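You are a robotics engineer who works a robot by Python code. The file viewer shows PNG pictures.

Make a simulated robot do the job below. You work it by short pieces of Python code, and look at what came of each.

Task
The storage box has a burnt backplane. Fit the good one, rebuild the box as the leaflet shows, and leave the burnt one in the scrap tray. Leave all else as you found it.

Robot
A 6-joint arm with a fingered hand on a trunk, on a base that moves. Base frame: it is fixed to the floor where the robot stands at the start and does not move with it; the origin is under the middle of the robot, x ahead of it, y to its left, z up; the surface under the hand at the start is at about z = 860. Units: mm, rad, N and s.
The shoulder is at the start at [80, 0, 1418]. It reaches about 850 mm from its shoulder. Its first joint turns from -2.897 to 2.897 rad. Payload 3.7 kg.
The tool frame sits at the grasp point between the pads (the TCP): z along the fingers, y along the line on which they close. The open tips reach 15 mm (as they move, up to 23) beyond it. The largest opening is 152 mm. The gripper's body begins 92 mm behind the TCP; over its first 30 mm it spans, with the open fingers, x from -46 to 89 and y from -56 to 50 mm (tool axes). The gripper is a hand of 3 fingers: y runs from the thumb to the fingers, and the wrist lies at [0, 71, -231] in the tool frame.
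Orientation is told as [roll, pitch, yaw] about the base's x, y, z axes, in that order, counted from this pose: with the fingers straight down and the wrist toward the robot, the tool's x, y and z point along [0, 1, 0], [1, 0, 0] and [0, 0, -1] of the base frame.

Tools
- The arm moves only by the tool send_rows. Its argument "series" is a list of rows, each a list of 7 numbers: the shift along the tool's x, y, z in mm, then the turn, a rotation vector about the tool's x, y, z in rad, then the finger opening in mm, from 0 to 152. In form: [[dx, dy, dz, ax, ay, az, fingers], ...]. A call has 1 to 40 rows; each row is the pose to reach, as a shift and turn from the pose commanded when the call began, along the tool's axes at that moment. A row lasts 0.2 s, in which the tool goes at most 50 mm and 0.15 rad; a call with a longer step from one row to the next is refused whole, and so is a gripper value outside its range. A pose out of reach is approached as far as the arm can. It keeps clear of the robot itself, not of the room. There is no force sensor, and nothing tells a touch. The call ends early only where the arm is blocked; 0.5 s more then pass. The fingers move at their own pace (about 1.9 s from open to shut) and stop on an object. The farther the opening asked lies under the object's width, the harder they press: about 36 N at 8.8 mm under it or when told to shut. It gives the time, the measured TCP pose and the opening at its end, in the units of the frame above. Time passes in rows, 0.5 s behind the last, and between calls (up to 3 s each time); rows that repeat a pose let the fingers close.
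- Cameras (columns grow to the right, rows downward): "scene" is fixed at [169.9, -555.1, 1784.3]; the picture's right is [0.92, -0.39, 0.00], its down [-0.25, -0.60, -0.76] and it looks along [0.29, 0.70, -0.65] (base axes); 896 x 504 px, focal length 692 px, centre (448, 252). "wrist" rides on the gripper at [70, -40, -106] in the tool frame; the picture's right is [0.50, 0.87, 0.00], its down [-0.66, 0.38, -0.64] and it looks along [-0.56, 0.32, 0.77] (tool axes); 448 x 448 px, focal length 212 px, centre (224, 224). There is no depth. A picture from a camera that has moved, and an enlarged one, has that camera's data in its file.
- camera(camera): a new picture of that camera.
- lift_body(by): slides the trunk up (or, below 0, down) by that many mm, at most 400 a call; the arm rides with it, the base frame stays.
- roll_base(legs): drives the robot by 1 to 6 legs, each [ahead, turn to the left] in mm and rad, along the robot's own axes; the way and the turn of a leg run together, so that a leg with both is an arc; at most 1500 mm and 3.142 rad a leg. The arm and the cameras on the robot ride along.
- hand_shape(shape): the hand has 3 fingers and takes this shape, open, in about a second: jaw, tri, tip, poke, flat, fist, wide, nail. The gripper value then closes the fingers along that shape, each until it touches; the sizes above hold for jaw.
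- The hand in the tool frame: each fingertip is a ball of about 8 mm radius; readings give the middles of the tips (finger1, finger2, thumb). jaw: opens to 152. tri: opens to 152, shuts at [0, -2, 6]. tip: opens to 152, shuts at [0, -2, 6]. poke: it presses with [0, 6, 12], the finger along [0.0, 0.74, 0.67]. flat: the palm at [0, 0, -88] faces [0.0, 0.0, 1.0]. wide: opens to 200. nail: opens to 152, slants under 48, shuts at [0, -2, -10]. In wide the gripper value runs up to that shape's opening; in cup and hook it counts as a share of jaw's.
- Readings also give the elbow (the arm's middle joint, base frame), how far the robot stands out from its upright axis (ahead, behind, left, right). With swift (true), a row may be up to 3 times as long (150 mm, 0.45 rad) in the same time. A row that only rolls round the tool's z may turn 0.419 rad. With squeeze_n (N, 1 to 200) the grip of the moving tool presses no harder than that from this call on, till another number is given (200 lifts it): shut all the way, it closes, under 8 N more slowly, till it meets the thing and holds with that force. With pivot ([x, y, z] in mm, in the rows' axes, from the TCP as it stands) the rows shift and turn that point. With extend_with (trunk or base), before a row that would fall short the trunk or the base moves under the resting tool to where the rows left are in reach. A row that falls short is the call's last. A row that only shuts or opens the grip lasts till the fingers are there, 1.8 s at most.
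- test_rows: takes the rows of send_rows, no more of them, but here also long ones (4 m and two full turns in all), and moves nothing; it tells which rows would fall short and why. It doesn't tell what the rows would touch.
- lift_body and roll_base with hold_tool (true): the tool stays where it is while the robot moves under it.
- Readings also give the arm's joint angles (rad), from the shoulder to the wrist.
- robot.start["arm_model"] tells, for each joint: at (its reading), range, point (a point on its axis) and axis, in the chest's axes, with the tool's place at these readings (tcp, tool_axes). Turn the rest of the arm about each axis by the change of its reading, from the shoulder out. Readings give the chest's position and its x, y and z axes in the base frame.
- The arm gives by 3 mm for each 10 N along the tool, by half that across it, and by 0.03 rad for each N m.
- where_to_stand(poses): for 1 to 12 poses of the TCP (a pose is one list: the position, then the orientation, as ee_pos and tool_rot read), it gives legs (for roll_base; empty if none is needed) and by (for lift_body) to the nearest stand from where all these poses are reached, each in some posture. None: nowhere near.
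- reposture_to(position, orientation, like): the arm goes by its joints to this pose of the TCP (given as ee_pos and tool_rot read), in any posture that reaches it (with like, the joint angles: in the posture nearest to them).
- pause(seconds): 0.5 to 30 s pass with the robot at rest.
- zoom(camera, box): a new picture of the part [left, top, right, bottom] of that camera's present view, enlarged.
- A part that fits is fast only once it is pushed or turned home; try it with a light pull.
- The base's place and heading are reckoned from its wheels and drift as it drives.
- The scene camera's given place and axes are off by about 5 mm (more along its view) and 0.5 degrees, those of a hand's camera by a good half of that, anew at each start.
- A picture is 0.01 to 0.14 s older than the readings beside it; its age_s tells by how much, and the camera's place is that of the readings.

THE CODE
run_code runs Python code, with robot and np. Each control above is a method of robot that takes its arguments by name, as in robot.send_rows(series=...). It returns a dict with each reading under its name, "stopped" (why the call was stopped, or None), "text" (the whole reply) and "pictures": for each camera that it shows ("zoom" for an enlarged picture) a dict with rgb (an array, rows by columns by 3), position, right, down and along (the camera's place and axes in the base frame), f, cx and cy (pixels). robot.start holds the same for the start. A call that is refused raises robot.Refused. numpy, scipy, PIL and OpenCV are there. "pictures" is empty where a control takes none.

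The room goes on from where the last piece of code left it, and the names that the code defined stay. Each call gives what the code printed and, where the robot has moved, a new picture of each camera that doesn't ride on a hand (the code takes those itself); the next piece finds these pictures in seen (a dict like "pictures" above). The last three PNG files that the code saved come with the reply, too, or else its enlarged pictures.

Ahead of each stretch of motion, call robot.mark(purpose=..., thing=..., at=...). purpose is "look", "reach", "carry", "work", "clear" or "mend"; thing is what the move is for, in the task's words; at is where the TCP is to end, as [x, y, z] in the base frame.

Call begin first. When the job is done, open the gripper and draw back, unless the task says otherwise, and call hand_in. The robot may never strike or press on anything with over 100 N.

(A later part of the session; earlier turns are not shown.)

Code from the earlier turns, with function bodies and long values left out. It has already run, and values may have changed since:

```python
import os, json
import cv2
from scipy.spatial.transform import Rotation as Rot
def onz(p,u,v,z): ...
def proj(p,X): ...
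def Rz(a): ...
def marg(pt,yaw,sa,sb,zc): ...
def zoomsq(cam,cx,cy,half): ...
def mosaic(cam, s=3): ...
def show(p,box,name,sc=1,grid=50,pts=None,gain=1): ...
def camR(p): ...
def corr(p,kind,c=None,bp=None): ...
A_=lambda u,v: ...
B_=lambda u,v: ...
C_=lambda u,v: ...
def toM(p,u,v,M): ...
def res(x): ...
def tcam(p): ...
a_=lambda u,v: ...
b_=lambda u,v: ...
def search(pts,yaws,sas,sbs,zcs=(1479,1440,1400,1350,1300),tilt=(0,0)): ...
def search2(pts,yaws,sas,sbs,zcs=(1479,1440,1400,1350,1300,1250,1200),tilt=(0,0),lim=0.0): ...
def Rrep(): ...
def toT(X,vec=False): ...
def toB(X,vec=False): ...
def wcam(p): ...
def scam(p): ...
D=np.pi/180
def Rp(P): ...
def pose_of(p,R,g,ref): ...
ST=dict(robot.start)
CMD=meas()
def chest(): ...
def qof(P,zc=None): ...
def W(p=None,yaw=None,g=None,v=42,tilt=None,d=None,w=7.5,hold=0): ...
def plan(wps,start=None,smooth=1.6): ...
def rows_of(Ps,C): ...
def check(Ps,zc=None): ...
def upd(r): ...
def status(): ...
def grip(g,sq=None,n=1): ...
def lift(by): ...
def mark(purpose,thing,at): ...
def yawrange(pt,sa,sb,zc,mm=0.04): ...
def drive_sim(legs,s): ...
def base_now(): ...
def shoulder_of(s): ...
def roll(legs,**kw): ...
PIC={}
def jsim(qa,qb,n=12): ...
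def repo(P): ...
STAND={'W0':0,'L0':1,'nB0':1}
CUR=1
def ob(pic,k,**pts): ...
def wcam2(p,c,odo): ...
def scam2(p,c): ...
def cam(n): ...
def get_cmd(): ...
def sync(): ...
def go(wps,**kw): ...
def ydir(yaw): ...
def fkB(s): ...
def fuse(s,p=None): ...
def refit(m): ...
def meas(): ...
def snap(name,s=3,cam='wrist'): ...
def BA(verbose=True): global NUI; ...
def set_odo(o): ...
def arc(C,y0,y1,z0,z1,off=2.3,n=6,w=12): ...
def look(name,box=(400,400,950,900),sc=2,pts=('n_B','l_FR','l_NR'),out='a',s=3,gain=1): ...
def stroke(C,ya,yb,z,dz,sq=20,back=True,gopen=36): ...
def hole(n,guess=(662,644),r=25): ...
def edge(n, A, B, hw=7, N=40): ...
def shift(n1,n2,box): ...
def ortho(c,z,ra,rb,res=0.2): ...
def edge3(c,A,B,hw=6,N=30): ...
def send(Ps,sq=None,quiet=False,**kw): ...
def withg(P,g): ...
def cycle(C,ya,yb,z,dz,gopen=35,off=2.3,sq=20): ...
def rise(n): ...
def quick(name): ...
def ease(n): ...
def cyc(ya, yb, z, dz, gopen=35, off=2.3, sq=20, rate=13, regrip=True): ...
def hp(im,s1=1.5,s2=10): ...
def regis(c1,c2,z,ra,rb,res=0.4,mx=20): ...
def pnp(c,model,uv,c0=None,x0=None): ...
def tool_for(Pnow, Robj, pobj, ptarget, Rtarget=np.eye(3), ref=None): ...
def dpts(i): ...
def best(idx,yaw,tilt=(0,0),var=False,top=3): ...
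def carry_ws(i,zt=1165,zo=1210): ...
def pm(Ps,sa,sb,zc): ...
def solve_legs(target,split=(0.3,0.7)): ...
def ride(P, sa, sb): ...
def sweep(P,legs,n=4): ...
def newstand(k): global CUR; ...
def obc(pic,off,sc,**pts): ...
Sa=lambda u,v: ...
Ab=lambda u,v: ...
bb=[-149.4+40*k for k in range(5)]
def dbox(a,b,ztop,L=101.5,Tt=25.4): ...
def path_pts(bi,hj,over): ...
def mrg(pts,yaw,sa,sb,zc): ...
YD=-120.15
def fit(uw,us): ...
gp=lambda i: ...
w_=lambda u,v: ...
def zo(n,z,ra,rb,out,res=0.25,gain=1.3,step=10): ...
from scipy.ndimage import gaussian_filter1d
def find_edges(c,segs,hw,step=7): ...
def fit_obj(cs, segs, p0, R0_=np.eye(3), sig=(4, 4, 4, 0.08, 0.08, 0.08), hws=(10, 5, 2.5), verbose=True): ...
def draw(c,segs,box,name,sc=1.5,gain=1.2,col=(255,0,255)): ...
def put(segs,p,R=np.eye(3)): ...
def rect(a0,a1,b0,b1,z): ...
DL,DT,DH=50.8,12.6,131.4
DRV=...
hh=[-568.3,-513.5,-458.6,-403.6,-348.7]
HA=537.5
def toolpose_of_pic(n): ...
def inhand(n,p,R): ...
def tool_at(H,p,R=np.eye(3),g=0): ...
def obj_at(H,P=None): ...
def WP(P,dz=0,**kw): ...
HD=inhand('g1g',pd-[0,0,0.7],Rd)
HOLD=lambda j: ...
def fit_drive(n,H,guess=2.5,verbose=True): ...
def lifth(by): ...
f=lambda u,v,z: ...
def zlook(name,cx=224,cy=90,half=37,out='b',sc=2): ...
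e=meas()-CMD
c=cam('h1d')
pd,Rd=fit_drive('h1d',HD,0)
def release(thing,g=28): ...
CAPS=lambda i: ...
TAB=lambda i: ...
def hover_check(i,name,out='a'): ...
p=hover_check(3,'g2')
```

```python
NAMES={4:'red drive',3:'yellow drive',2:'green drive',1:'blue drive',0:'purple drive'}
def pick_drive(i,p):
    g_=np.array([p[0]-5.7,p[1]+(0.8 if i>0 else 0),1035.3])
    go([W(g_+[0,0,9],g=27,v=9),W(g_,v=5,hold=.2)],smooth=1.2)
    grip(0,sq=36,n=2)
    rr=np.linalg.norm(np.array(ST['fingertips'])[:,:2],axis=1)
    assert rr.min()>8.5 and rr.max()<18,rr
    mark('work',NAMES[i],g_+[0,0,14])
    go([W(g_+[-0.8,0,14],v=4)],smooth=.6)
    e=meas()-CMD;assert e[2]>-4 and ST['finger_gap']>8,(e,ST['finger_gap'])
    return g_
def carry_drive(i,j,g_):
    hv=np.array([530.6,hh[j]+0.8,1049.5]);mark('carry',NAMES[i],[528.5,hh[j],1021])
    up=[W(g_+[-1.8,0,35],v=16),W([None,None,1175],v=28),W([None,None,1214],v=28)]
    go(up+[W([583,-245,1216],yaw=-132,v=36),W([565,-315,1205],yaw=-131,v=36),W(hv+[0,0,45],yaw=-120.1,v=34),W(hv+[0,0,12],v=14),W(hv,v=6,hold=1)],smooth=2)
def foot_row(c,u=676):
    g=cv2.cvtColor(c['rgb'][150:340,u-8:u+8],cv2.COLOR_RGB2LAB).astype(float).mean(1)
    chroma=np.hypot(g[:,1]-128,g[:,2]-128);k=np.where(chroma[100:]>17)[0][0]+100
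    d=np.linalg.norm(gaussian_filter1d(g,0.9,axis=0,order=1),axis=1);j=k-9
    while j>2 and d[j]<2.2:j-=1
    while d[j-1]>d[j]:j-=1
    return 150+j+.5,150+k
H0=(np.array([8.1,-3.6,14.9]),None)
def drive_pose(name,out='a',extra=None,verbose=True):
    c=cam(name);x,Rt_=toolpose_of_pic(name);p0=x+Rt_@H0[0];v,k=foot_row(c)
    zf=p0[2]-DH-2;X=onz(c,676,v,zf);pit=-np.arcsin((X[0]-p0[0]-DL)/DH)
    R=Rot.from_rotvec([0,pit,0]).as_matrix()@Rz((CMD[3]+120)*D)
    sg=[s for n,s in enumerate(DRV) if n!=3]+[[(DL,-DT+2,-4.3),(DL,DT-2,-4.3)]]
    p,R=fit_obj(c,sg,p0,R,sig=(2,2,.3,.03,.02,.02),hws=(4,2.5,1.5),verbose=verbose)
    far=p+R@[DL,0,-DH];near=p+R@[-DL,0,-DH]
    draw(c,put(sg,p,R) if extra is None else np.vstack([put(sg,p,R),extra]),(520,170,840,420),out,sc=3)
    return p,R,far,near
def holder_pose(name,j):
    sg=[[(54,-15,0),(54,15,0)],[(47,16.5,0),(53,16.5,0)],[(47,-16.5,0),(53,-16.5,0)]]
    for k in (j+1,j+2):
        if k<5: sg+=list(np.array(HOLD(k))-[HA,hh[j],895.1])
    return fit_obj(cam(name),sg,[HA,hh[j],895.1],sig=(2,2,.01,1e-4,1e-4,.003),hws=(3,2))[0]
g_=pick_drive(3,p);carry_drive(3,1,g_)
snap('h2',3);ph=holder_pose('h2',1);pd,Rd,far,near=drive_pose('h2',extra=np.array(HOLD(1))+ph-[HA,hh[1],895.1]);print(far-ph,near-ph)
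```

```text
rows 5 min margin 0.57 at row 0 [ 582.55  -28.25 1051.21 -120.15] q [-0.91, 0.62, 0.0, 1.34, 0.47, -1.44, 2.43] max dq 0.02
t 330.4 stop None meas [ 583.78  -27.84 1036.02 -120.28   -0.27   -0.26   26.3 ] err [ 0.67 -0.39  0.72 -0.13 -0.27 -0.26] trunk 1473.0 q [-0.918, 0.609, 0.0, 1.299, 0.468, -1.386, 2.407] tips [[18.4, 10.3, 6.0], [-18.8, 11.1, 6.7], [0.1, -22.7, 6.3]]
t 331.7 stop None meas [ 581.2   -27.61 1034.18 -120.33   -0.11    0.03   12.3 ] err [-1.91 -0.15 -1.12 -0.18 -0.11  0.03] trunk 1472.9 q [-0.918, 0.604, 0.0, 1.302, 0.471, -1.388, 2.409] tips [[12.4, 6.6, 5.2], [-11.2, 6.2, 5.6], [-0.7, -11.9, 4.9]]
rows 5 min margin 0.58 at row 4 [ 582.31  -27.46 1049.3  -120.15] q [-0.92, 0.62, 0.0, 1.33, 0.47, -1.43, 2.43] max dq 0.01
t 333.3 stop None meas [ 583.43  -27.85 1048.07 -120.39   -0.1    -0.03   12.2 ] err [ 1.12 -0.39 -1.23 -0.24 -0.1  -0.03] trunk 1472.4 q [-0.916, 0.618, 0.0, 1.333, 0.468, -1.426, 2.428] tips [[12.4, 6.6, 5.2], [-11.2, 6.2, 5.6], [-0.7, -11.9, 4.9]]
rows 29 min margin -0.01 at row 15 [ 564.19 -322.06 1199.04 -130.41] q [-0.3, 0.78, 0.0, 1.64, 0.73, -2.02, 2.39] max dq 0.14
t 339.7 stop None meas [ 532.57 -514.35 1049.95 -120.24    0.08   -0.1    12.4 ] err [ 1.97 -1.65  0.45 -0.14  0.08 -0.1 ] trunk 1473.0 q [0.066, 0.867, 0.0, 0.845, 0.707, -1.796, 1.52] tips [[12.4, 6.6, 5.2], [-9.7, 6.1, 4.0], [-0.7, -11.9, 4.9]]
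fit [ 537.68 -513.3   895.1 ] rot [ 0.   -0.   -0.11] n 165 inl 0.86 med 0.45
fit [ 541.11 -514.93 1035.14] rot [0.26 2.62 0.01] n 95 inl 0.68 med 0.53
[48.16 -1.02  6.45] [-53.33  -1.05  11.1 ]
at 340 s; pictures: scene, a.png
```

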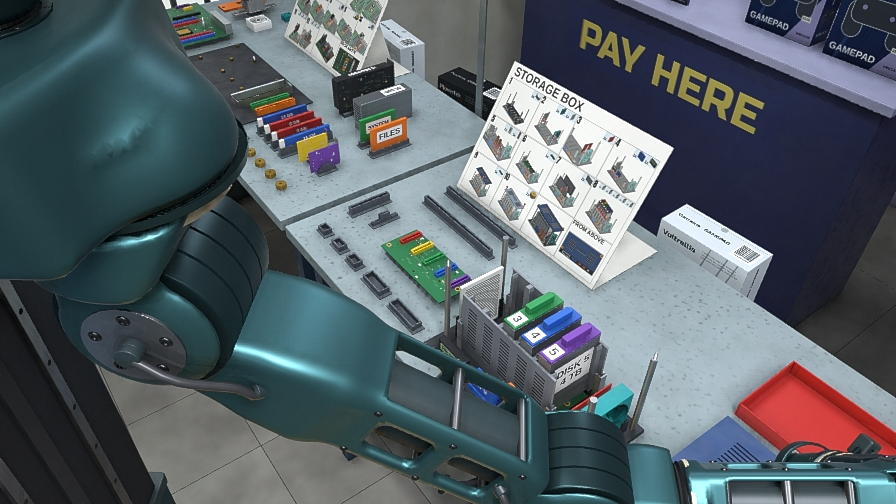

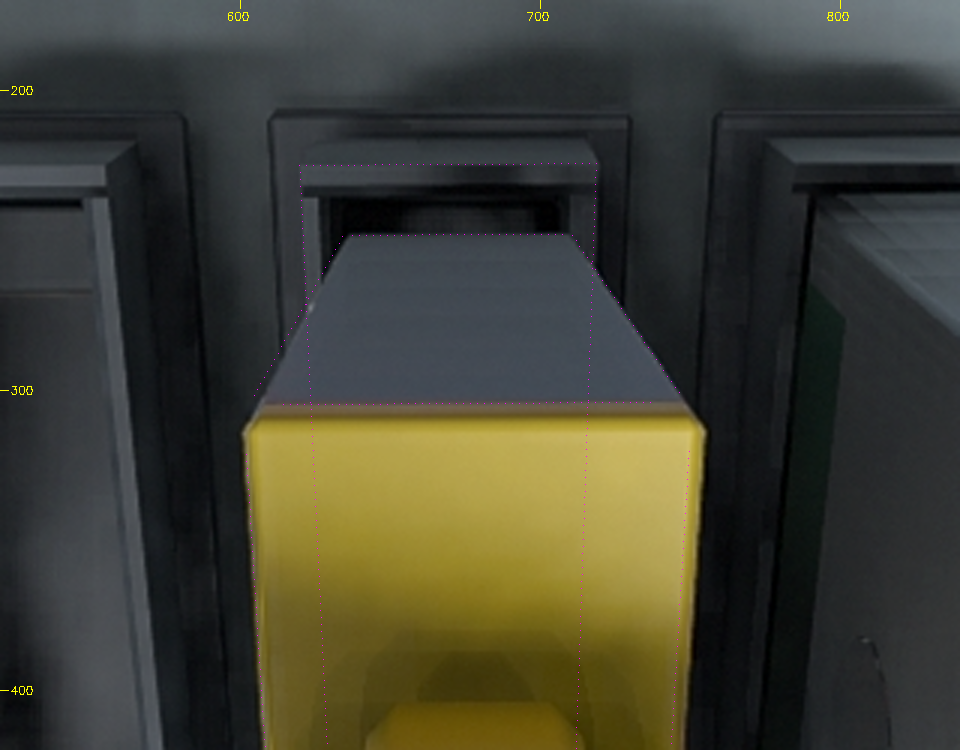

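```python
DRV[0]=[(DL,-12.15,-8),(DL,-12.15,-DH+2)];DRV[1]=[(DL,12.15,-8),(DL,12.15,-DH+2)]
def corner_first(far,near,ph,wall,zrim,pd):
    c0=CMD.copy();db=ph[1]-0.5*(far[1]+near[1])*0.5-far[1]*0.5;da=ph[0]+wall-3.5-far[0];dz=far[2]-zrim
    go([W(c0[:3]+[da,db,-(dz-3.5)],v=3),W(c0[:3]+[da,db,-dz-2.5],v=3.5),W(c0[:3]+[da+5.2,db,-dz-2.8],v=3.5),W(c0[:3]+[da+5.2,db,-dz-8],v=3.5,hold=.2)],smooth=.8)
    e=meas()-CMD
    return e[2]<1.8,c0[:2]+ph[:2]-pd[:2]
def seat_holder(top):
    go([W([top[0],top[1],CMD[2]-4],v=4),W([None,None,1027],v=4.5)],smooth=.8)
    e=meas()-CMD;assert e[2]<2,e
    go([W([None,None,1020],v=4,hold=.2)],smooth=.8)
ok,top=corner_first(far,near,ph,51.1,895.1,pd);print(ok,top)
if ok: seat_holder(top)
cz=zlook('z',cy=110,half=56,out='a')
```

```text
rows 7 min margin 0.21 at row 0 [ 530.29 -512.14 1047.9  -120.1 ] q [0.06, 0.85, 0.0, 0.86, 0.71, -1.8, 1.52] max dq 0.03
t 341.6 stop None meas [ 535.47 -512.02 1035.   -120.28    0.04   -0.01   13.1 ] err [ 0.23 -0.35 -0.05 -0.18  0.04 -0.01] trunk 1473.0 q [0.059, 0.873, 0.0, 0.775, 0.698, -1.744, 1.484] tips [[12.4, 6.6, 5.2], [-9.7, 6.1, 4.0], [-0.7, -11.9, 4.9]]
True [ 527.17 -511.07]
rows 4 min margin 0.23 at row 0 [ 533.12 -511.52 1034.   -120.1 ] q [0.06, 0.87, 0.0, 0.79, 0.7, -1.75, 1.48] max dq 0.02
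t 343.7 stop None meas [ 527.77 -510.91 1026.5  -120.32    0.07   -0.16   13.2 ] err [ 0.6   0.16 -0.5  -0.22  0.07 -0.16] trunk 1473.0 q [0.068, 0.84, 0.0, 0.813, 0.7, -1.751, 1.48] tips [[12.4, 6.6, 5.2], [-9.7, 6.1, 4.0], [-0.7, -11.9, 4.9]]
rows 3 min margin 0.22 at row 2 [ 527.17 -511.07 1020.   -120.1 ] q [0.07, 0.84, 0.0, 0.78, 0.69, -1.73, 1.46] max dq 0.02
t 345.0 stop None meas [ 527.57 -511.13 1019.72 -120.31    0.05   -0.13   13.1 ] err [ 0.4  -0.06 -0.28 -0.21  0.05 -0.13] trunk 1473.0 q [0.068, 0.841, 0.0, 0.785, 0.696, -1.73, 1.463] tips [[12.4, 6.6, 5.2], [-9.7, 6.1, 4.0], [-0.7, -11.9, 4.9]]
at 345 s; pictures: scene, a.png
```

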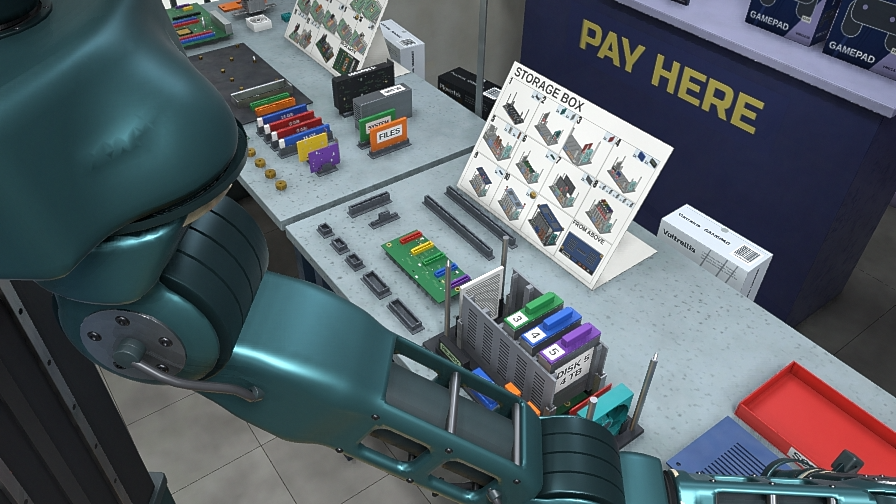

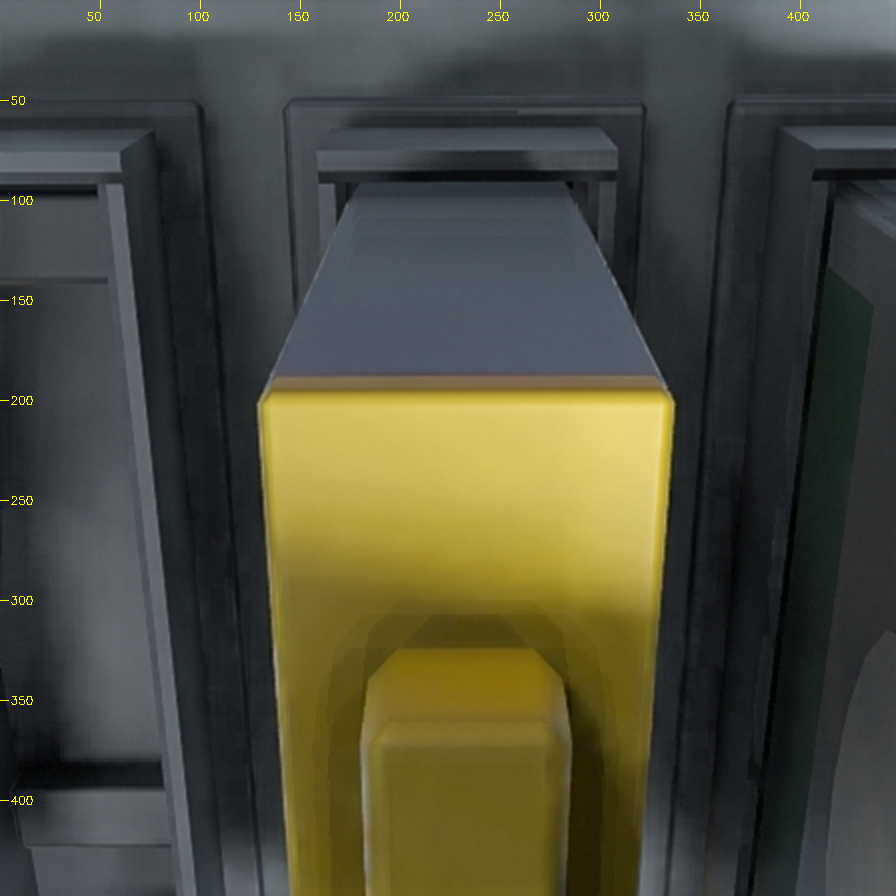

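```python
def carry_drive(i,j,g_):
    hv=np.array([530,hh[j]+1.6,1049.5]);mark('carry',NAMES[i],[528.5,hh[j],1021])
    up=[W(g_+[-1.8,0,35],v=16),W([None,None,1175],v=28),W([None,None,1214],v=28)]
    go(up+[W([586,-245,1215],yaw=-132,v=36),W([586,-292,1208],yaw=-134,v=36),W(hv+[0,0,50],yaw=-120.1,v=34),W(hv+[0,0,12],v=14),W(hv,v=6,hold=1)],smooth=2)
def seat_holder(top):
    go([W([top[0],top[1],CMD[2]-4],v=4),W([None,None,1026],v=4.5)],smooth=.8)
    e=meas()-CMD;assert e[2]<2,e
    go([W([None,None,1019.2],v=4,hold=.2)],smooth=.8)
def to_next(i):
    mark('reach',NAMES[i],gp(i))
    go([W(d=[0,0,25],v=14),W([560,min(CMD[1]+70,-300),1090],yaw=-123,g=27),W([580,-235,1090],yaw=-122),W(gp(i)+[0,-12,42],yaw=YD),W(gp(i)+[0,0,19],v=14,hold=.3)])
release('yellow drive');to_next(2);p=hover_check(2,'g3','b')
assert np.abs(p[:2]-[588,bb[2]]).max()<2.5
g_=pick_drive(2,p);carry_drive(2,2,g_)
snap('h3',3);ph=holder_pose('h3',2);pd,Rd,far,near=drive_pose('h3',extra=np.array(HOLD(2))+ph-[HA,hh[2],895.1]);print(far-ph,near-ph)
```

```text
rows 17 min margin 0.15 at row 5 [ 564.23 -397.44 1090.   -122.79] q [-0.15, 0.73, 0.0, 1.28, 0.73, -1.85, 1.92] max dq 0.13
t 351.1 stop None meas [ 581.39  -69.27 1053.41 -120.32   -0.24    0.02   25.4 ] err [-0.91 -0.67 -0.89 -0.17 -0.24  0.02] trunk 1472.0 q [-0.834, 0.592, 0.0, 1.401, 0.504, -1.501, 2.381] tips [[19.3, 10.9, 6.3], [-20.5, 11.1, 6.9], [0.6, -21.6, 5.5]]
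fit [ 588.05  -69.88 1020.2 ] rot [-0.  0.  0.] n 83 inl 0.65 med 0.20
rows 5 min margin 0.51 at row 0 [ 582.32  -68.75 1051.19 -120.15] q [-0.83, 0.59, 0.0, 1.39, 0.51, -1.49, 2.37] max dq 0.02
t 352.6 stop None meas [ 582.29  -69.97 1036.68 -120.19   -0.41   -0.26   25.8 ] err [-0.07 -0.88  1.38 -0.04 -0.41 -0.26] trunk 1472.5 q [-0.834, 0.578, 0.0, 1.361, 0.504, -1.452, 2.349] tips [[17.1, 10.2, 6.0], [-18.6, 10.5, 5.8], [0.6, -21.6, 5.5]]
t 353.7 stop None meas [ 581.3   -70.1  1034.73 -120.25   -0.09    0.02   13.1 ] err [-1.05 -1.02 -0.57 -0.1  -0.09  0.02] trunk 1472.4 q [-0.833, 0.574, 0.0, 1.36, 0.51, -1.45, 2.349] tips [[10.9, 6.8, 4.9], [-12.1, 7.1, 5.2], [0.4, -13.7, 5.3]]
rows 5 min margin 0.52 at row 4 [ 581.55  -69.08 1049.3  -120.15] q [-0.83, 0.59, 0.0, 1.39, 0.51, -1.49, 2.37] max dq 0.01
t 355.9 stop None meas [ 580.97  -68.98 1048.8  -120.31   -0.15    0.03   13.5 ] err [-0.58  0.1  -0.5  -0.16 -0.15  0.03] trunk 1471.7 q [-0.833, 0.585, 0.0, 1.4, 0.506, -1.494, 2.375] tips [[10.9, 6.8, 4.9], [-10.4, 6.8, 5.1], [0.0, -13.9, 4.3]]
rows 27 min margin 0.03 at row 18 [ 540.38 -426.4  1119.62 -122.68] q [-0.08, 0.74, 0.0, 1.37, 0.78, -1.98, 1.94] max dq 0.12
t 361.8 stop None meas [ 529.06 -458.   1047.1  -120.19    0.      0.     13.5 ] err [-0.94 -1.   -2.4  -0.09  0.    0.  ] trunk 1472.1 q [-0.014, 0.709, 0.0, 1.155, 0.731, -1.861, 1.684] tips [[10.9, 6.8, 4.9], [-10.0, 5.3, 4.2], [0.0, -13.9, 4.3]]
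fit [ 537.3  -458.57  895.1 ] rot [ 0.    0.   -0.09] n 162 inl 0.93 med 0.31
fit [ 537.07 -459.19 1032.18] rot [0.07 2.35 1.05] n 92 inl 0.65 med 0.76
[45.13  0.43  3.7 ] [-56.37  -1.44   7.87]
at 362 s; pictures: scene, b.png, a.png
```

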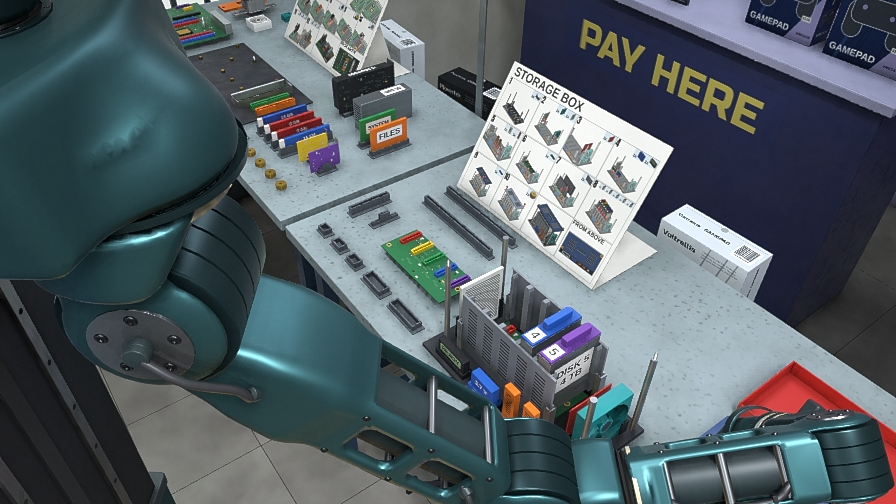

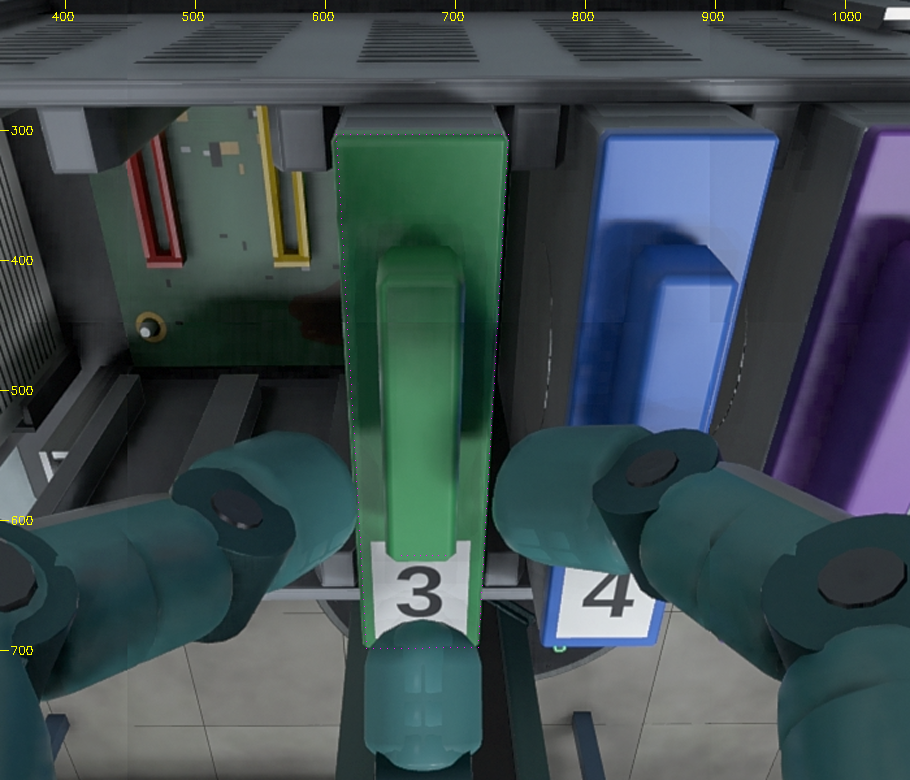

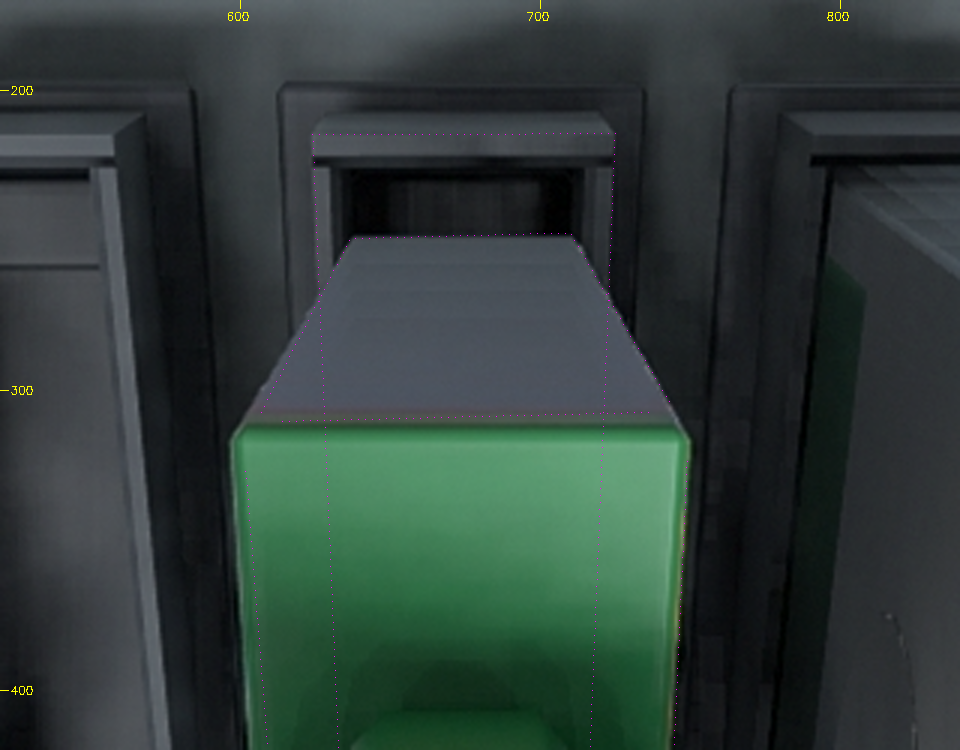

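```python
def score(c,segs):
    E=find_edges(c,segs,2.5);r=[]
    for k,f,q,n,d in E: r.append(abs((proj(c,segs[k,0]+f*(segs[k,1]-segs[k,0]))-q)@n))
    return np.sum(np.exp(-np.array(r)**2/0.7))
def drive_pose(name,out='a',extra=None,verbose=True,box=(520,170,840,690),sc=2):
    c=cam(name);x,Rt_=toolpose_of_pic(name);v,k=foot_row(c);res=[]
    sg=[s for n,s in enumerate(DRV) if n!=3]+[[(DL,-DT+2,-4.3),(DL,DT-2,-4.3)]]
    for dz in (-1,0.5,2):
      for db in (-0.8,0.8):
        p0=x+Rt_@H0[0]+[0,db,dz];p0[0]=onz(c,676,k-3,p0[2]-6)[0]-DL
        X=onz(c,676,v,p0[2]-DH-2);pit=-np.arcsin((X[0]-p0[0]-DL)/DH)
        R=Rot.from_rotvec([0,pit,0]).as_matrix()@Rz((CMD[3]+120)*D)
        p,R=fit_obj(c,sg,p0,R,sig=(2,2,1,.03,.02,.015),hws=(5,2.5,1.5),verbose=False);res.append((score(c,put(sg,p,R)),p,R))
    s,p,R=max(res,key=lambda r:r[0]);print('drive',p,Rot.from_matrix(R).as_rotvec()/D,'scores',[round(r[0]) for r in res],'in hand',Rt_.T@(p-x))
    far=p+R@[DL,0,-DH];near=p+R@[-DL,0,-DH]
    draw(c,put(sg,p,R) if extra is None else np.vstack([put(sg,p,R),extra]),box,out,sc=sc)
    return p,R,far,near
pd,Rd,far,near=drive_pose('h3',extra=np.array(HOLD(2))+ph-[HA,hh[2],895.1]);print(far-ph,near-ph)
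assert abs(far[1]-near[1])<1.5
ok,top=corner_first(far,near,ph,51.1,895.1,pd);print(ok,top)
if ok: seat_holder(top)
cz=zlook('z',cy=110,half=56,out='b',sc=1.5)
```

```text
drive [ 537.   -457.71 1035.65] [-0.31  2.19 -0.13] scores [54, 53, 55, 54, 58, 69] in hand [ 6.52 -4.09 11.42]
[45.45  0.03  7.31] [-56.08   0.27  11.19]
rows 8 min margin 0.15 at row 0 [ 530.78 -457.03 1048.12 -120.1 ] q [-0.02, 0.71, 0.0, 1.15, 0.73, -1.86, 1.68] max dq 0.02
t 363.9 stop None meas [ 537.19 -458.26 1033.13 -120.18   -0.04   -0.01   13.5 ] err [-0.16 -1.18 -1.06 -0.08 -0.04 -0.01] trunk 1472.1 q [-0.024, 0.728, 0.0, 1.066, 0.717, -1.801, 1.642] tips [[10.9, 6.8, 4.9], [-10.0, 5.3, 4.2], [0.0, -13.9, 4.3]]
True [ 530.3  -457.86]
rows 4 min margin 0.20 at row 1 [ 532.22 -457.65 1031.27 -120.1 ] q [-0.02, 0.71, 0.0, 1.09, 0.72, -1.81, 1.64] max dq 0.01
t 365.2 stop None meas [ 530.61 -458.25 1024.71 -120.15   -0.04   -0.11   13.6 ] err [ 0.3  -0.39 -1.29 -0.05 -0.04 -0.11] trunk 1472.1 q [-0.014, 0.7, 0.0, 1.086, 0.717, -1.801, 1.628] tips [[9.9, 6.1, 4.6], [-10.8, 6.0, 5.0], [0.0, -13.9, 4.3]]
rows 3 min margin 0.21 at row 0 [ 530.3  -457.86 1023.93 -120.1 ] q [-0.02, 0.7, 0.0, 1.08, 0.72, -1.8, 1.63] max dq 0.01
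t 366.3 stop None meas [ 530.61 -457.9  1019.34 -120.12    0.02   -0.25   14.1 ] err [ 0.3  -0.04  0.14 -0.02  0.02 -0.25] trunk 1472.5 q [-0.016, 0.698, 0.0, 1.068, 0.716, -1.784, 1.616] tips [[9.9, 6.1, 4.6], [-10.8, 6.3, 4.9], [0.0, -13.9, 4.3]]
at 366 s; pictures: scene, a.png, b.png
```

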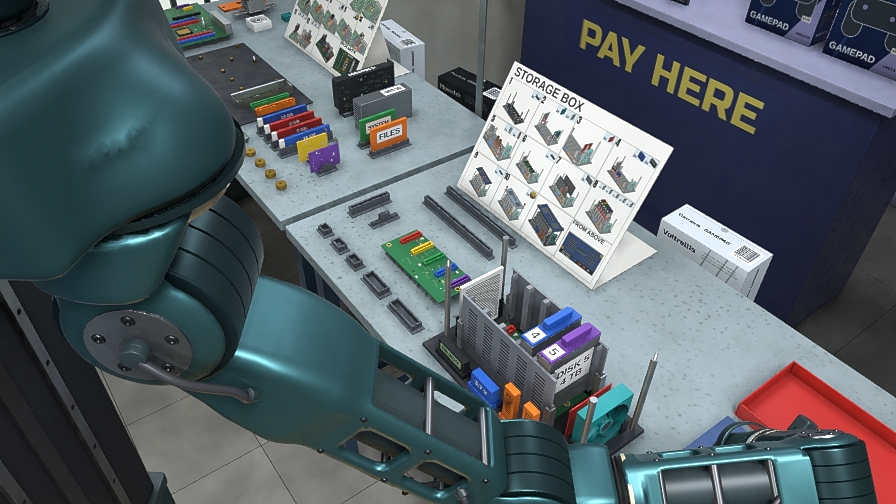

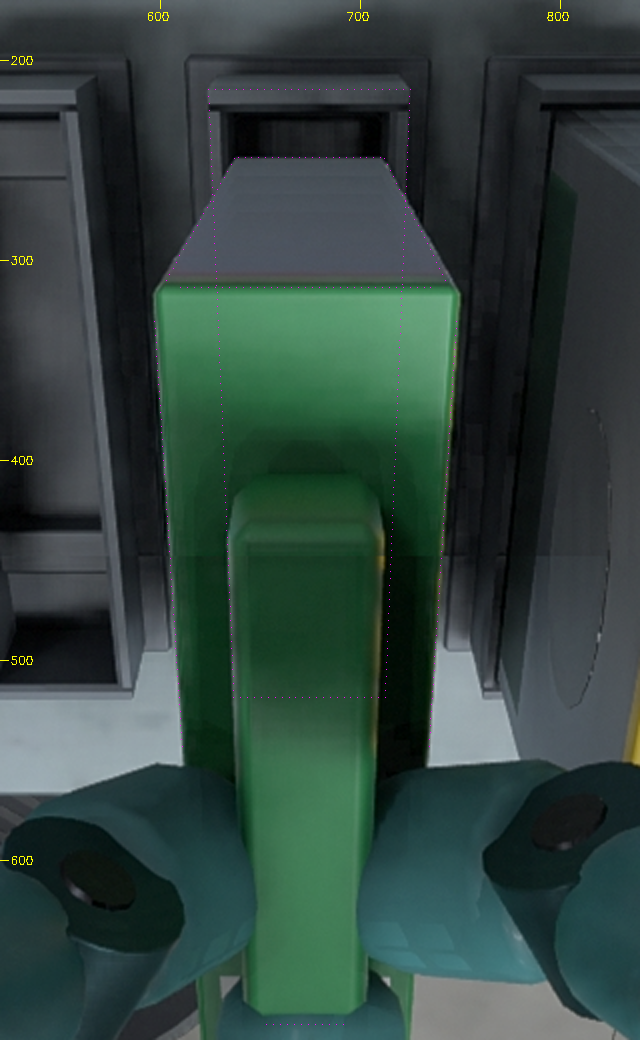

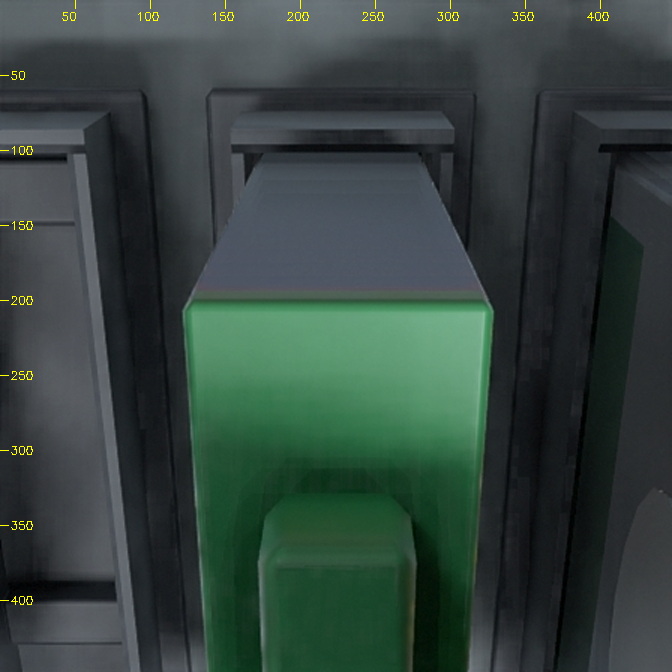

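```python
DT=12.9
DRV=[[(DL,s*12.4,-8),(DL,s*12.4,-DH+2)] for s in (-1,1)]+[[(DL,-DT+2,-DH),(DL,DT-2,-DH)],[(DL,-DT+1,-4),(DL,DT-1,-4)]]+[[(DL-2,s*DT,-.8),(10,s*DT,-.8)] for s in (-1,1)]+[[(-14.6,-4,13.8),(-14.6,4,13.8)]]
H0=(np.array([7.3,-3.8,14.2]),None)
drive_pose('h3');drive_pose('h2');drive_pose('g1g')
release('green drive');to_next(1);p=hover_check(1,'g4','b')
assert np.abs(p[:2]-[588,bb[1]]).max()<2.5
g_=pick_drive(1,p);carry_drive(1,3,g_)
snap('h4',3);ph=holder_pose('h4',3);pd,Rd,far,near=drive_pose('h4',extra=np.array(HOLD(3))+ph-[HA,hh[3],895.1]);print(far-ph,near-ph)
```

```text
drive [ 536.61 -457.77 1033.54] [-0.29  2.13 -0.15] scores [76, 76, 77, 77, 76, 75] in hand [ 6.21 -3.84 13.53]
drive [ 541.34 -515.22 1036.53] [ 0.41  2.66 -0.07] scores [77, 76, 78, 79, 76, 76] in hand [ 7.91 -3.67 13.43]
drive [ 590.15   10.02 1196.47] [-0.23  3.11 -0.22] scores [81, 74, 67, 61, 61, 56] in hand [ 8.2  -3.65 15.79]
rows 15 min margin 0.14 at row 4 [ 558.38 -385.9  1085.81 -122.68] q [-0.17, 0.69, 0.0, 1.35, 0.73, -1.86, 1.95] max dq 0.12
t 371.5 stop None meas [ 582.4  -108.96 1053.03 -120.2    -0.1     0.2    27.6 ] err [ 0.1  -0.36 -1.27 -0.05 -0.1   0.2 ] trunk 1472.4 q [-0.75, 0.578, 0.0, 1.428, 0.545, -1.553, 2.321] tips [[17.6, 11.1, 6.5], [-19.3, 11.0, 6.4], [0.4, -21.7, 5.7]]
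fit [ 588.49 -109.33 1020.2 ] rot [ 0.   -0.   -0.01] n 85 inl 0.75 med 0.44
rows 5 min margin 0.46 at row 0 [ 582.45 -108.58 1051.19 -120.15] q [-0.75, 0.57, 0.0, 1.43, 0.55, -1.54, 2.32] max dq 0.02
t 372.8 stop None meas [ 582.9  -108.64 1035.35 -120.17   -0.23    0.14   28.1 ] err [ 0.1  -0.11  0.05 -0.02 -0.23  0.14] trunk 1472.5 q [-0.75, 0.564, 0.0, 1.381, 0.545, -1.501, 2.288] tips [[17.6, 11.1, 6.5], [-19.3, 11.0, 6.4], [0.4, -21.7, 5.7]]
t 374.2 stop None meas [ 581.28 -108.09 1033.58 -120.16   -0.17    0.35   16.1 ] err [-1.52  0.44 -1.72 -0.01 -0.17  0.35] trunk 1472.4 q [-0.75, 0.56, 0.0, 1.381, 0.546, -1.501, 2.288] tips [[10.6, 6.5, 3.2], [-11.4, 6.8, 4.7], [-0.7, -12.9, 4.3]]
rows 5 min margin 0.47 at row 4 [ 581.99 -108.53 1049.3  -120.15] q [-0.75, 0.57, 0.0, 1.42, 0.55, -1.54, 2.31] max dq 0.01
t 375.7 stop None meas [ 583.64 -108.57 1048.26 -120.17   -0.15    0.39   16.  ] err [ 1.64 -0.04 -1.04 -0.02 -0.15  0.39] trunk 1471.9 q [-0.75, 0.574, 0.0, 1.417, 0.545, -1.543, 2.314] tips [[10.6, 6.5, 3.2], [-10.8, 6.2, 3.5], [-0.7, -12.9, 4.3]]
rows 25 min margin 0.03 at row 16 [ 541.75 -378.92 1122.26 -123.02] q [-0.16, 0.68, 0.0, 1.52, 0.77, -1.98, 2.06] max dq 0.11
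t 381.2 stop None meas [ 530.65 -400.13 1049.51 -120.35    0.05    0.17   16.3 ] err [ 0.65  1.87  0.01 -0.25  0.05  0.17] trunk 1473.2 q [-0.112, 0.607, 0.0, 1.356, 0.738, -1.873, 1.829] tips [[10.6, 6.5, 3.2], [-10.8, 6.2, 3.5], [-0.2, -13.2, 3.9]]
fit [ 537.94 -403.06  895.1 ] rot [ 0.    0.   -0.08] n 89 inl 0.84 med 0.28
drive [ 538.88 -400.14 1036.43] [ 0.39  2.06 -0.41] scores [69, 70, 76, 76, 75, 75] in hand [ 7.11 -3.96 12.99]
[46.98  3.46  8.18] [-54.55   4.17  11.84]
at 381 s; pictures: scene, b.png, a.png
```

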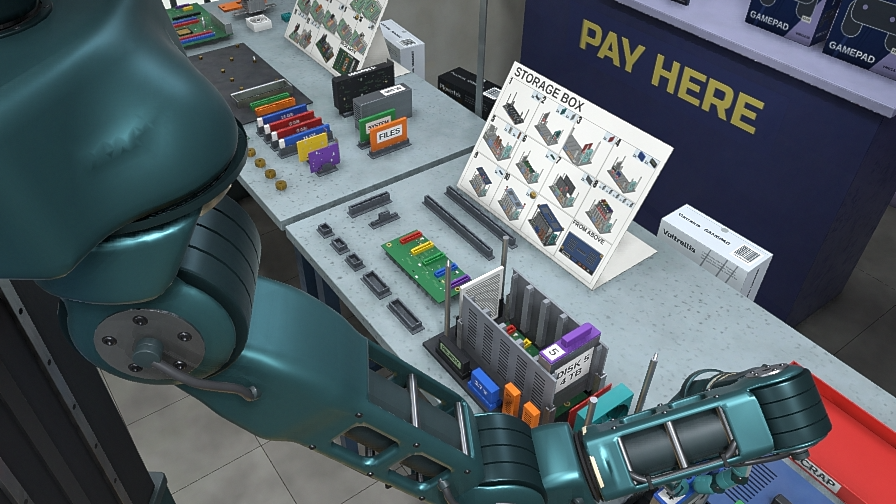

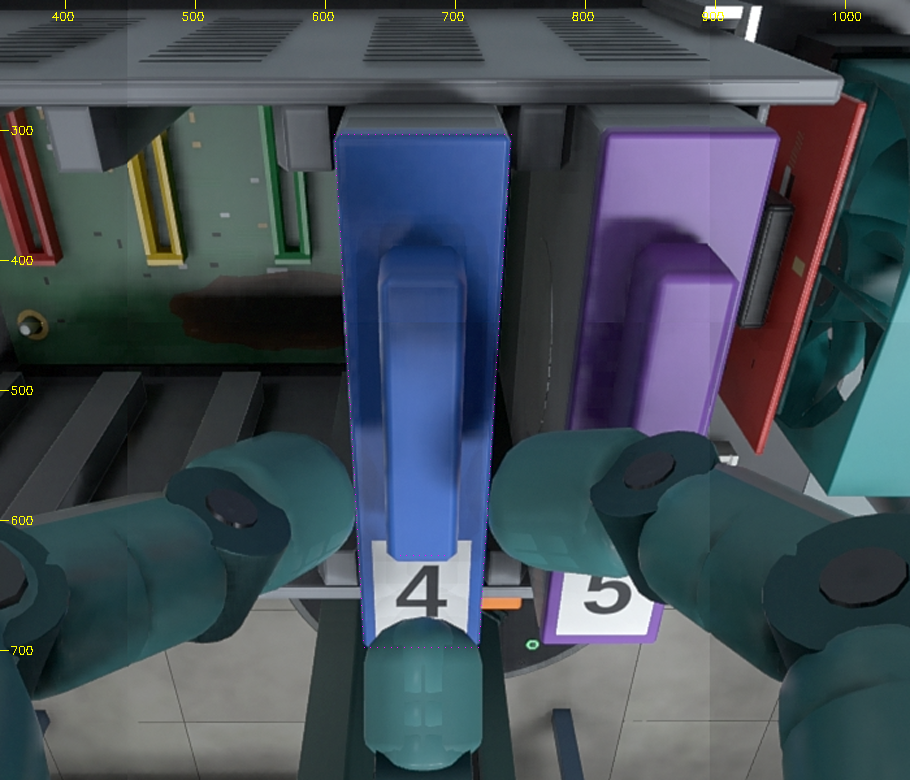

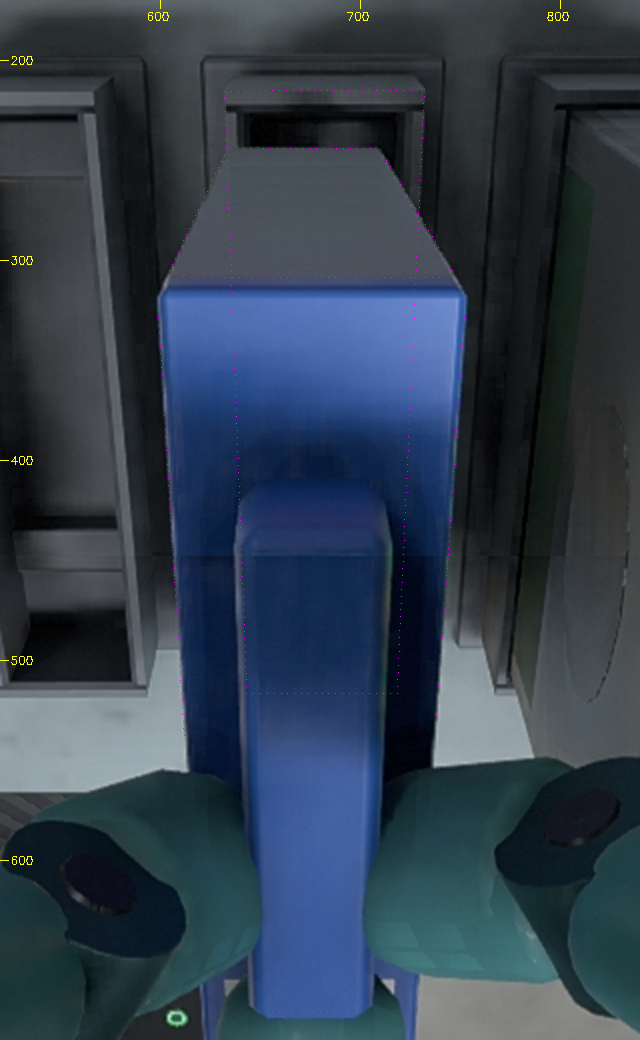

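```python
def align_and_seat(name,j,far,near,ph,pd):
    for k in range(3):
        db=-(0.75*far[1]+0.25*near[1]-ph[1])
        if abs(db)<1.15: break
        go([W(d=[ph[0]+47.6-far[0],db*0.85,-max(0,min(3,far[2]-895.1-4))],v=3,hold=.5)],smooth=1)
        snap(name,3);ph=holder_pose(name,j);pd,Rd,far,near=drive_pose(name,extra=np.array(HOLD(j))+ph-[HA,hh[j],895.1]);print(far-ph,near-ph)
    assert abs(far[1]-near[1])<1.5 and abs(db)<1.15
    ok,top=corner_first(far,near,ph,51.1,895.1,pd);print(ok,top)
    assert ok
    seat_holder(top)
align_and_seat('h4',3,far,near,ph,pd)
cz=zlook('z',cy=110,half=56,out='b',sc=1.5)
```

```text
rows 3 min margin 0.14 at row 0 [ 530.21 -403.04 1048.49 -120.1 ] q [-0.11, 0.61, 0.0, 1.35, 0.74, -1.87, 1.81] max dq 0.01
t 382.3 stop None meas [ 529.79 -403.55 1046.44 -120.26    0.07    0.17   16.3 ] err [-0.84  1.54 -0.06 -0.16  0.07  0.17] trunk 1473.2 q [-0.105, 0.611, 0.0, 1.337, 0.737, -1.868, 1.812] tips [[10.6, 6.5, 3.2], [-10.8, 6.2, 3.5], [-0.2, -13.2, 3.9]]
fit [ 537.51 -402.5   895.1 ] rot [-0.    0.   -0.05] n 92 inl 0.61 med 0.25
drive [ 538.01 -404.02 1033.61] [ 0.37  2.04 -0.26] scores [69, 69, 73, 73, 72, 72] in hand [ 7.22 -3.86 12.84]
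[46.59 -0.86  5.39] [-54.94  -0.42   9.01]
rows 7 min margin 0.15 at row 0 [ 531.32 -404.57 1045.12 -120.1 ] q [-0.1, 0.61, 0.0, 1.33, 0.74, -1.86, 1.8] max dq 0.02
t 384.2 stop None meas [ 537.07 -404.22 1032.55 -120.31    0.11    0.26   16.4 ] err [ 0.24  0.13 -0.56 -0.21  0.11  0.26] trunk 1473.2 q [-0.113, 0.621, 0.0, 1.265, 0.724, -1.817, 1.777] tips [[10.6, 6.5, 3.2], [-10.8, 6.2, 3.5], [-0.2, -13.2, 3.9]]
True [ 530.12 -403.58]
rows 4 min margin 0.18 at row 1 [ 532.3  -403.83 1030.4  -120.1 ] q [-0.11, 0.6, 0.0, 1.29, 0.73, -1.82, 1.77] max dq 0.01
t 385.5 stop None meas [ 531.55 -403.47 1027.51 -120.35    0.08    0.08   16.4 ] err [ 1.43  0.12  1.51 -0.25  0.08  0.08] trunk 1473.2 q [-0.106, 0.599, 0.0, 1.286, 0.726, -1.817, 1.77] tips [[10.6, 6.5, 3.2], [-10.8, 6.2, 3.5], [-0.2, -13.2, 3.9]]
rows 3 min margin 0.19 at row 0 [ 530.12 -403.58 1023.93 -120.1 ] q [-0.1, 0.59, 0.0, 1.28, 0.72, -1.81, 1.76] max dq 0.01
t 386.6 stop None meas [ 530.38 -403.67 1019.38 -120.32   -0.04   -0.05   16.4 ] err [ 0.26 -0.09  0.18 -0.22 -0.04 -0.05] trunk 1472.3 q [-0.106, 0.592, 0.0, 1.271, 0.721, -1.799, 1.752] tips [[10.6, 6.5, 3.2], [-10.8, 6.2, 3.5], [-0.2, -13.2, 3.9]]
at 387 s; pictures: scene, a.png, b.png
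```

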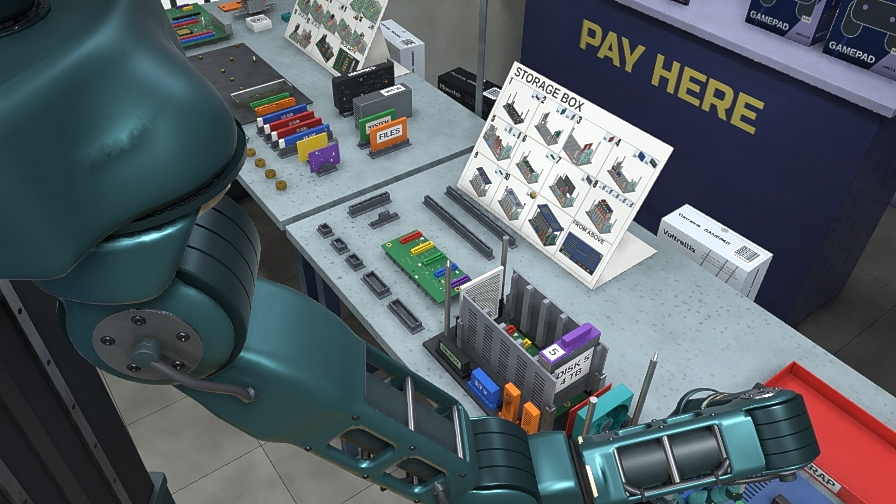

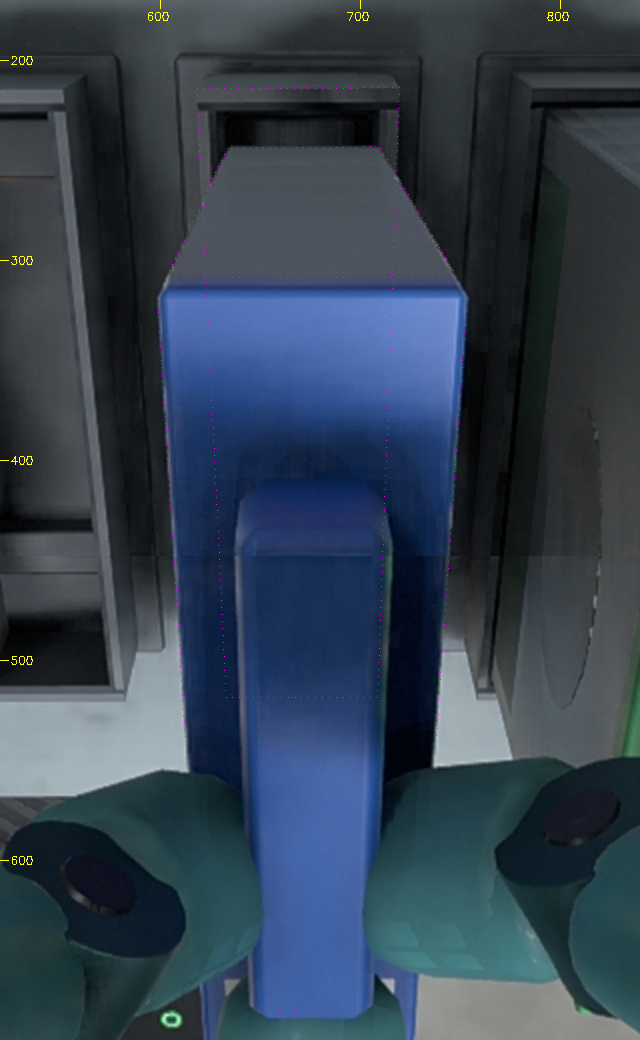

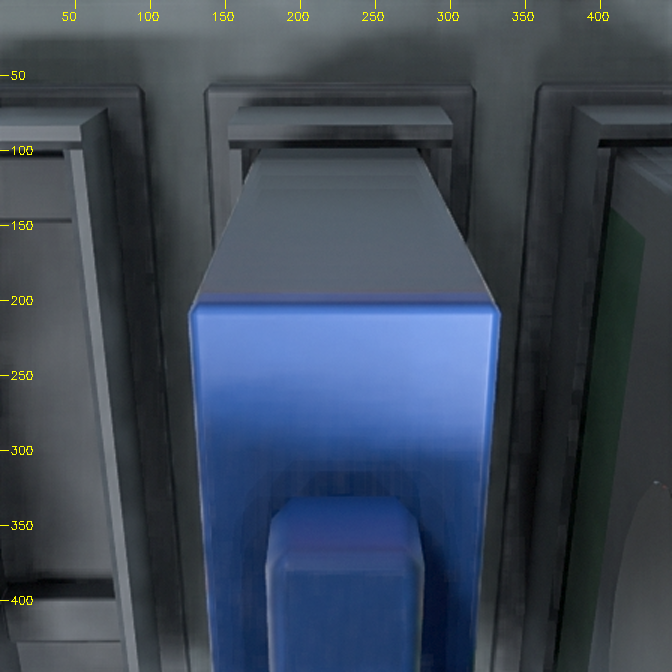

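```python
def carry_drive(i,j,g_):
    hv=np.array([530.5,hh[j]+0.6,1048.5]);mark('carry',NAMES[i],[528.5,hh[j],1021])
    up=[W(g_+[-1.8,0,35],v=16),W([None,None,1170],v=28),W([None,g_[1]-15,1208],v=28)]
    go(up+[W([588,-245,1213],yaw=-133,v=30),W([590,-295,1205],yaw=-134,v=30),W([560,hh[j]+10,1125],yaw=-126,v=30),W(hv+[0,0,25],yaw=-120.1,v=25),W(hv+[0,0,10],v=12),W(hv,v=6,hold=1)],smooth=2)
def to_next(i):
    mark('reach',NAMES[i],gp(i))
    go([W(d=[0,0,25],v=14),W([560,-335,1085],yaw=-123,g=27),W([580,-235,1085],yaw=-122),W(gp(i)+[0,-12,38],yaw=YD),W(gp(i)+[0,0,19],v=14,hold=.3)])
release('blue drive');to_next(0);p=hover_check(0,'g5c','b')
assert np.abs(p[:2]-[588,bb[0]]).max()<2.5
g_=pick_drive(0,p);carry_drive(0,4,g_)
snap('h5',3);ph=holder_pose('h5',4);pd,Rd,far,near=drive_pose('h5',extra=np.array(HOLD(4))+ph-[HA,hh[4],895.1]);print(far-ph,near-ph)
```

```text
rows 12 min margin 0.15 at row 2 [ 535.91 -390.31 1051.04 -120.66] q [-0.14, 0.61, 0.0, 1.36, 0.73, -1.86, 1.85] max dq 0.11
t 390.8 stop None meas [ 582.78 -148.54 1053.5  -120.26   -0.13   -0.1    27.9 ] err [ 0.48  0.06 -0.8  -0.11 -0.13 -0.1 ] trunk 1472.3 q [-0.665, 0.569, 0.0, 1.445, 0.579, -1.597, 2.257] tips [[19.1, 11.2, 6.0], [-19.3, 11.5, 6.1], [0.1, -22.1, 6.3]]
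fit [ 588.3  -148.54 1020.2 ] rot [-0.    0.    0.07] n 85 inl 0.84 med 0.25
rows 5 min margin 0.42 at row 0 [ 582.39 -148.58 1051.19 -120.15] q [-0.66, 0.57, 0.0, 1.44, 0.58, -1.59, 2.25] max dq 0.02
t 392.7 stop None meas [ 582.67 -150.49 1034.61 -120.25   -0.06   -0.11   27.9 ] err [ 0.07 -1.95 -0.69 -0.1  -0.06 -0.11] trunk 1472.3 q [-0.66, 0.552, 0.0, 1.401, 0.583, -1.548, 2.22] tips [[19.1, 11.2, 6.0], [-19.3, 11.5, 6.1], [0.1, -22.1, 6.3]]
t 394.2 stop None meas [ 582.34 -149.42 1033.5  -120.22    0.02   -0.05   13.8 ] err [-0.26 -0.88 -1.8  -0.07  0.02 -0.05] trunk 1471.7 q [-0.66, 0.55, 0.0, 1.401, 0.585, -1.548, 2.22] tips [[11.5, 7.2, 5.4], [-11.9, 7.3, 4.5], [-0.1, -13.9, 6.4]]
rows 5 min margin 0.42 at row 4 [ 581.8  -148.54 1049.3  -120.15] q [-0.66, 0.56, 0.0, 1.44, 0.58, -1.59, 2.25] max dq 0.01
t 396.1 stop None meas [ 582.1  -150.49 1046.95 -120.22    0.03   -0.01   14.  ] err [ 0.3  -1.95 -2.35 -0.07  0.03 -0.01] trunk 1471.6 q [-0.66, 0.559, 0.0, 1.44, 0.585, -1.587, 2.246] tips [[10.4, 5.7, 5.7], [-11.1, 6.1, 4.4], [0.2, -12.6, 5.5]]
rows 23 min margin 0.04 at row 8 [ 584.46 -204.98 1210.54 -126.69] q [-0.55, 0.8, 0.0, 1.66, 0.64, -1.97, 2.52] max dq 0.09
t 401.9 stop None meas [ 530.15 -348.73 1046.34 -120.32    0.13    0.03   14.  ] err [-0.35 -0.63 -2.16 -0.22  0.13  0.03] trunk 1472.7 q [-0.209, 0.532, 0.0, 1.485, 0.731, -1.852, 1.934] tips [[10.5, 5.9, 4.0], [-11.1, 6.1, 4.4], [0.2, -12.6, 5.5]]
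fit [ 537.84 -348.46  895.1 ] rot [-0.   -0.   -0.01] n 18 inl 0.94 med 0.22
drive [ 538.25 -349.   1032.11] [-0.55  1.47 -0.41] scores [85, 85, 83, 83, 76, 78] in hand [ 6.98 -3.73 14.29]
[47.81 -2.16  4.36] [-53.75  -1.42   6.96]
at 402 s; pictures: scene, b.png, a.png
```

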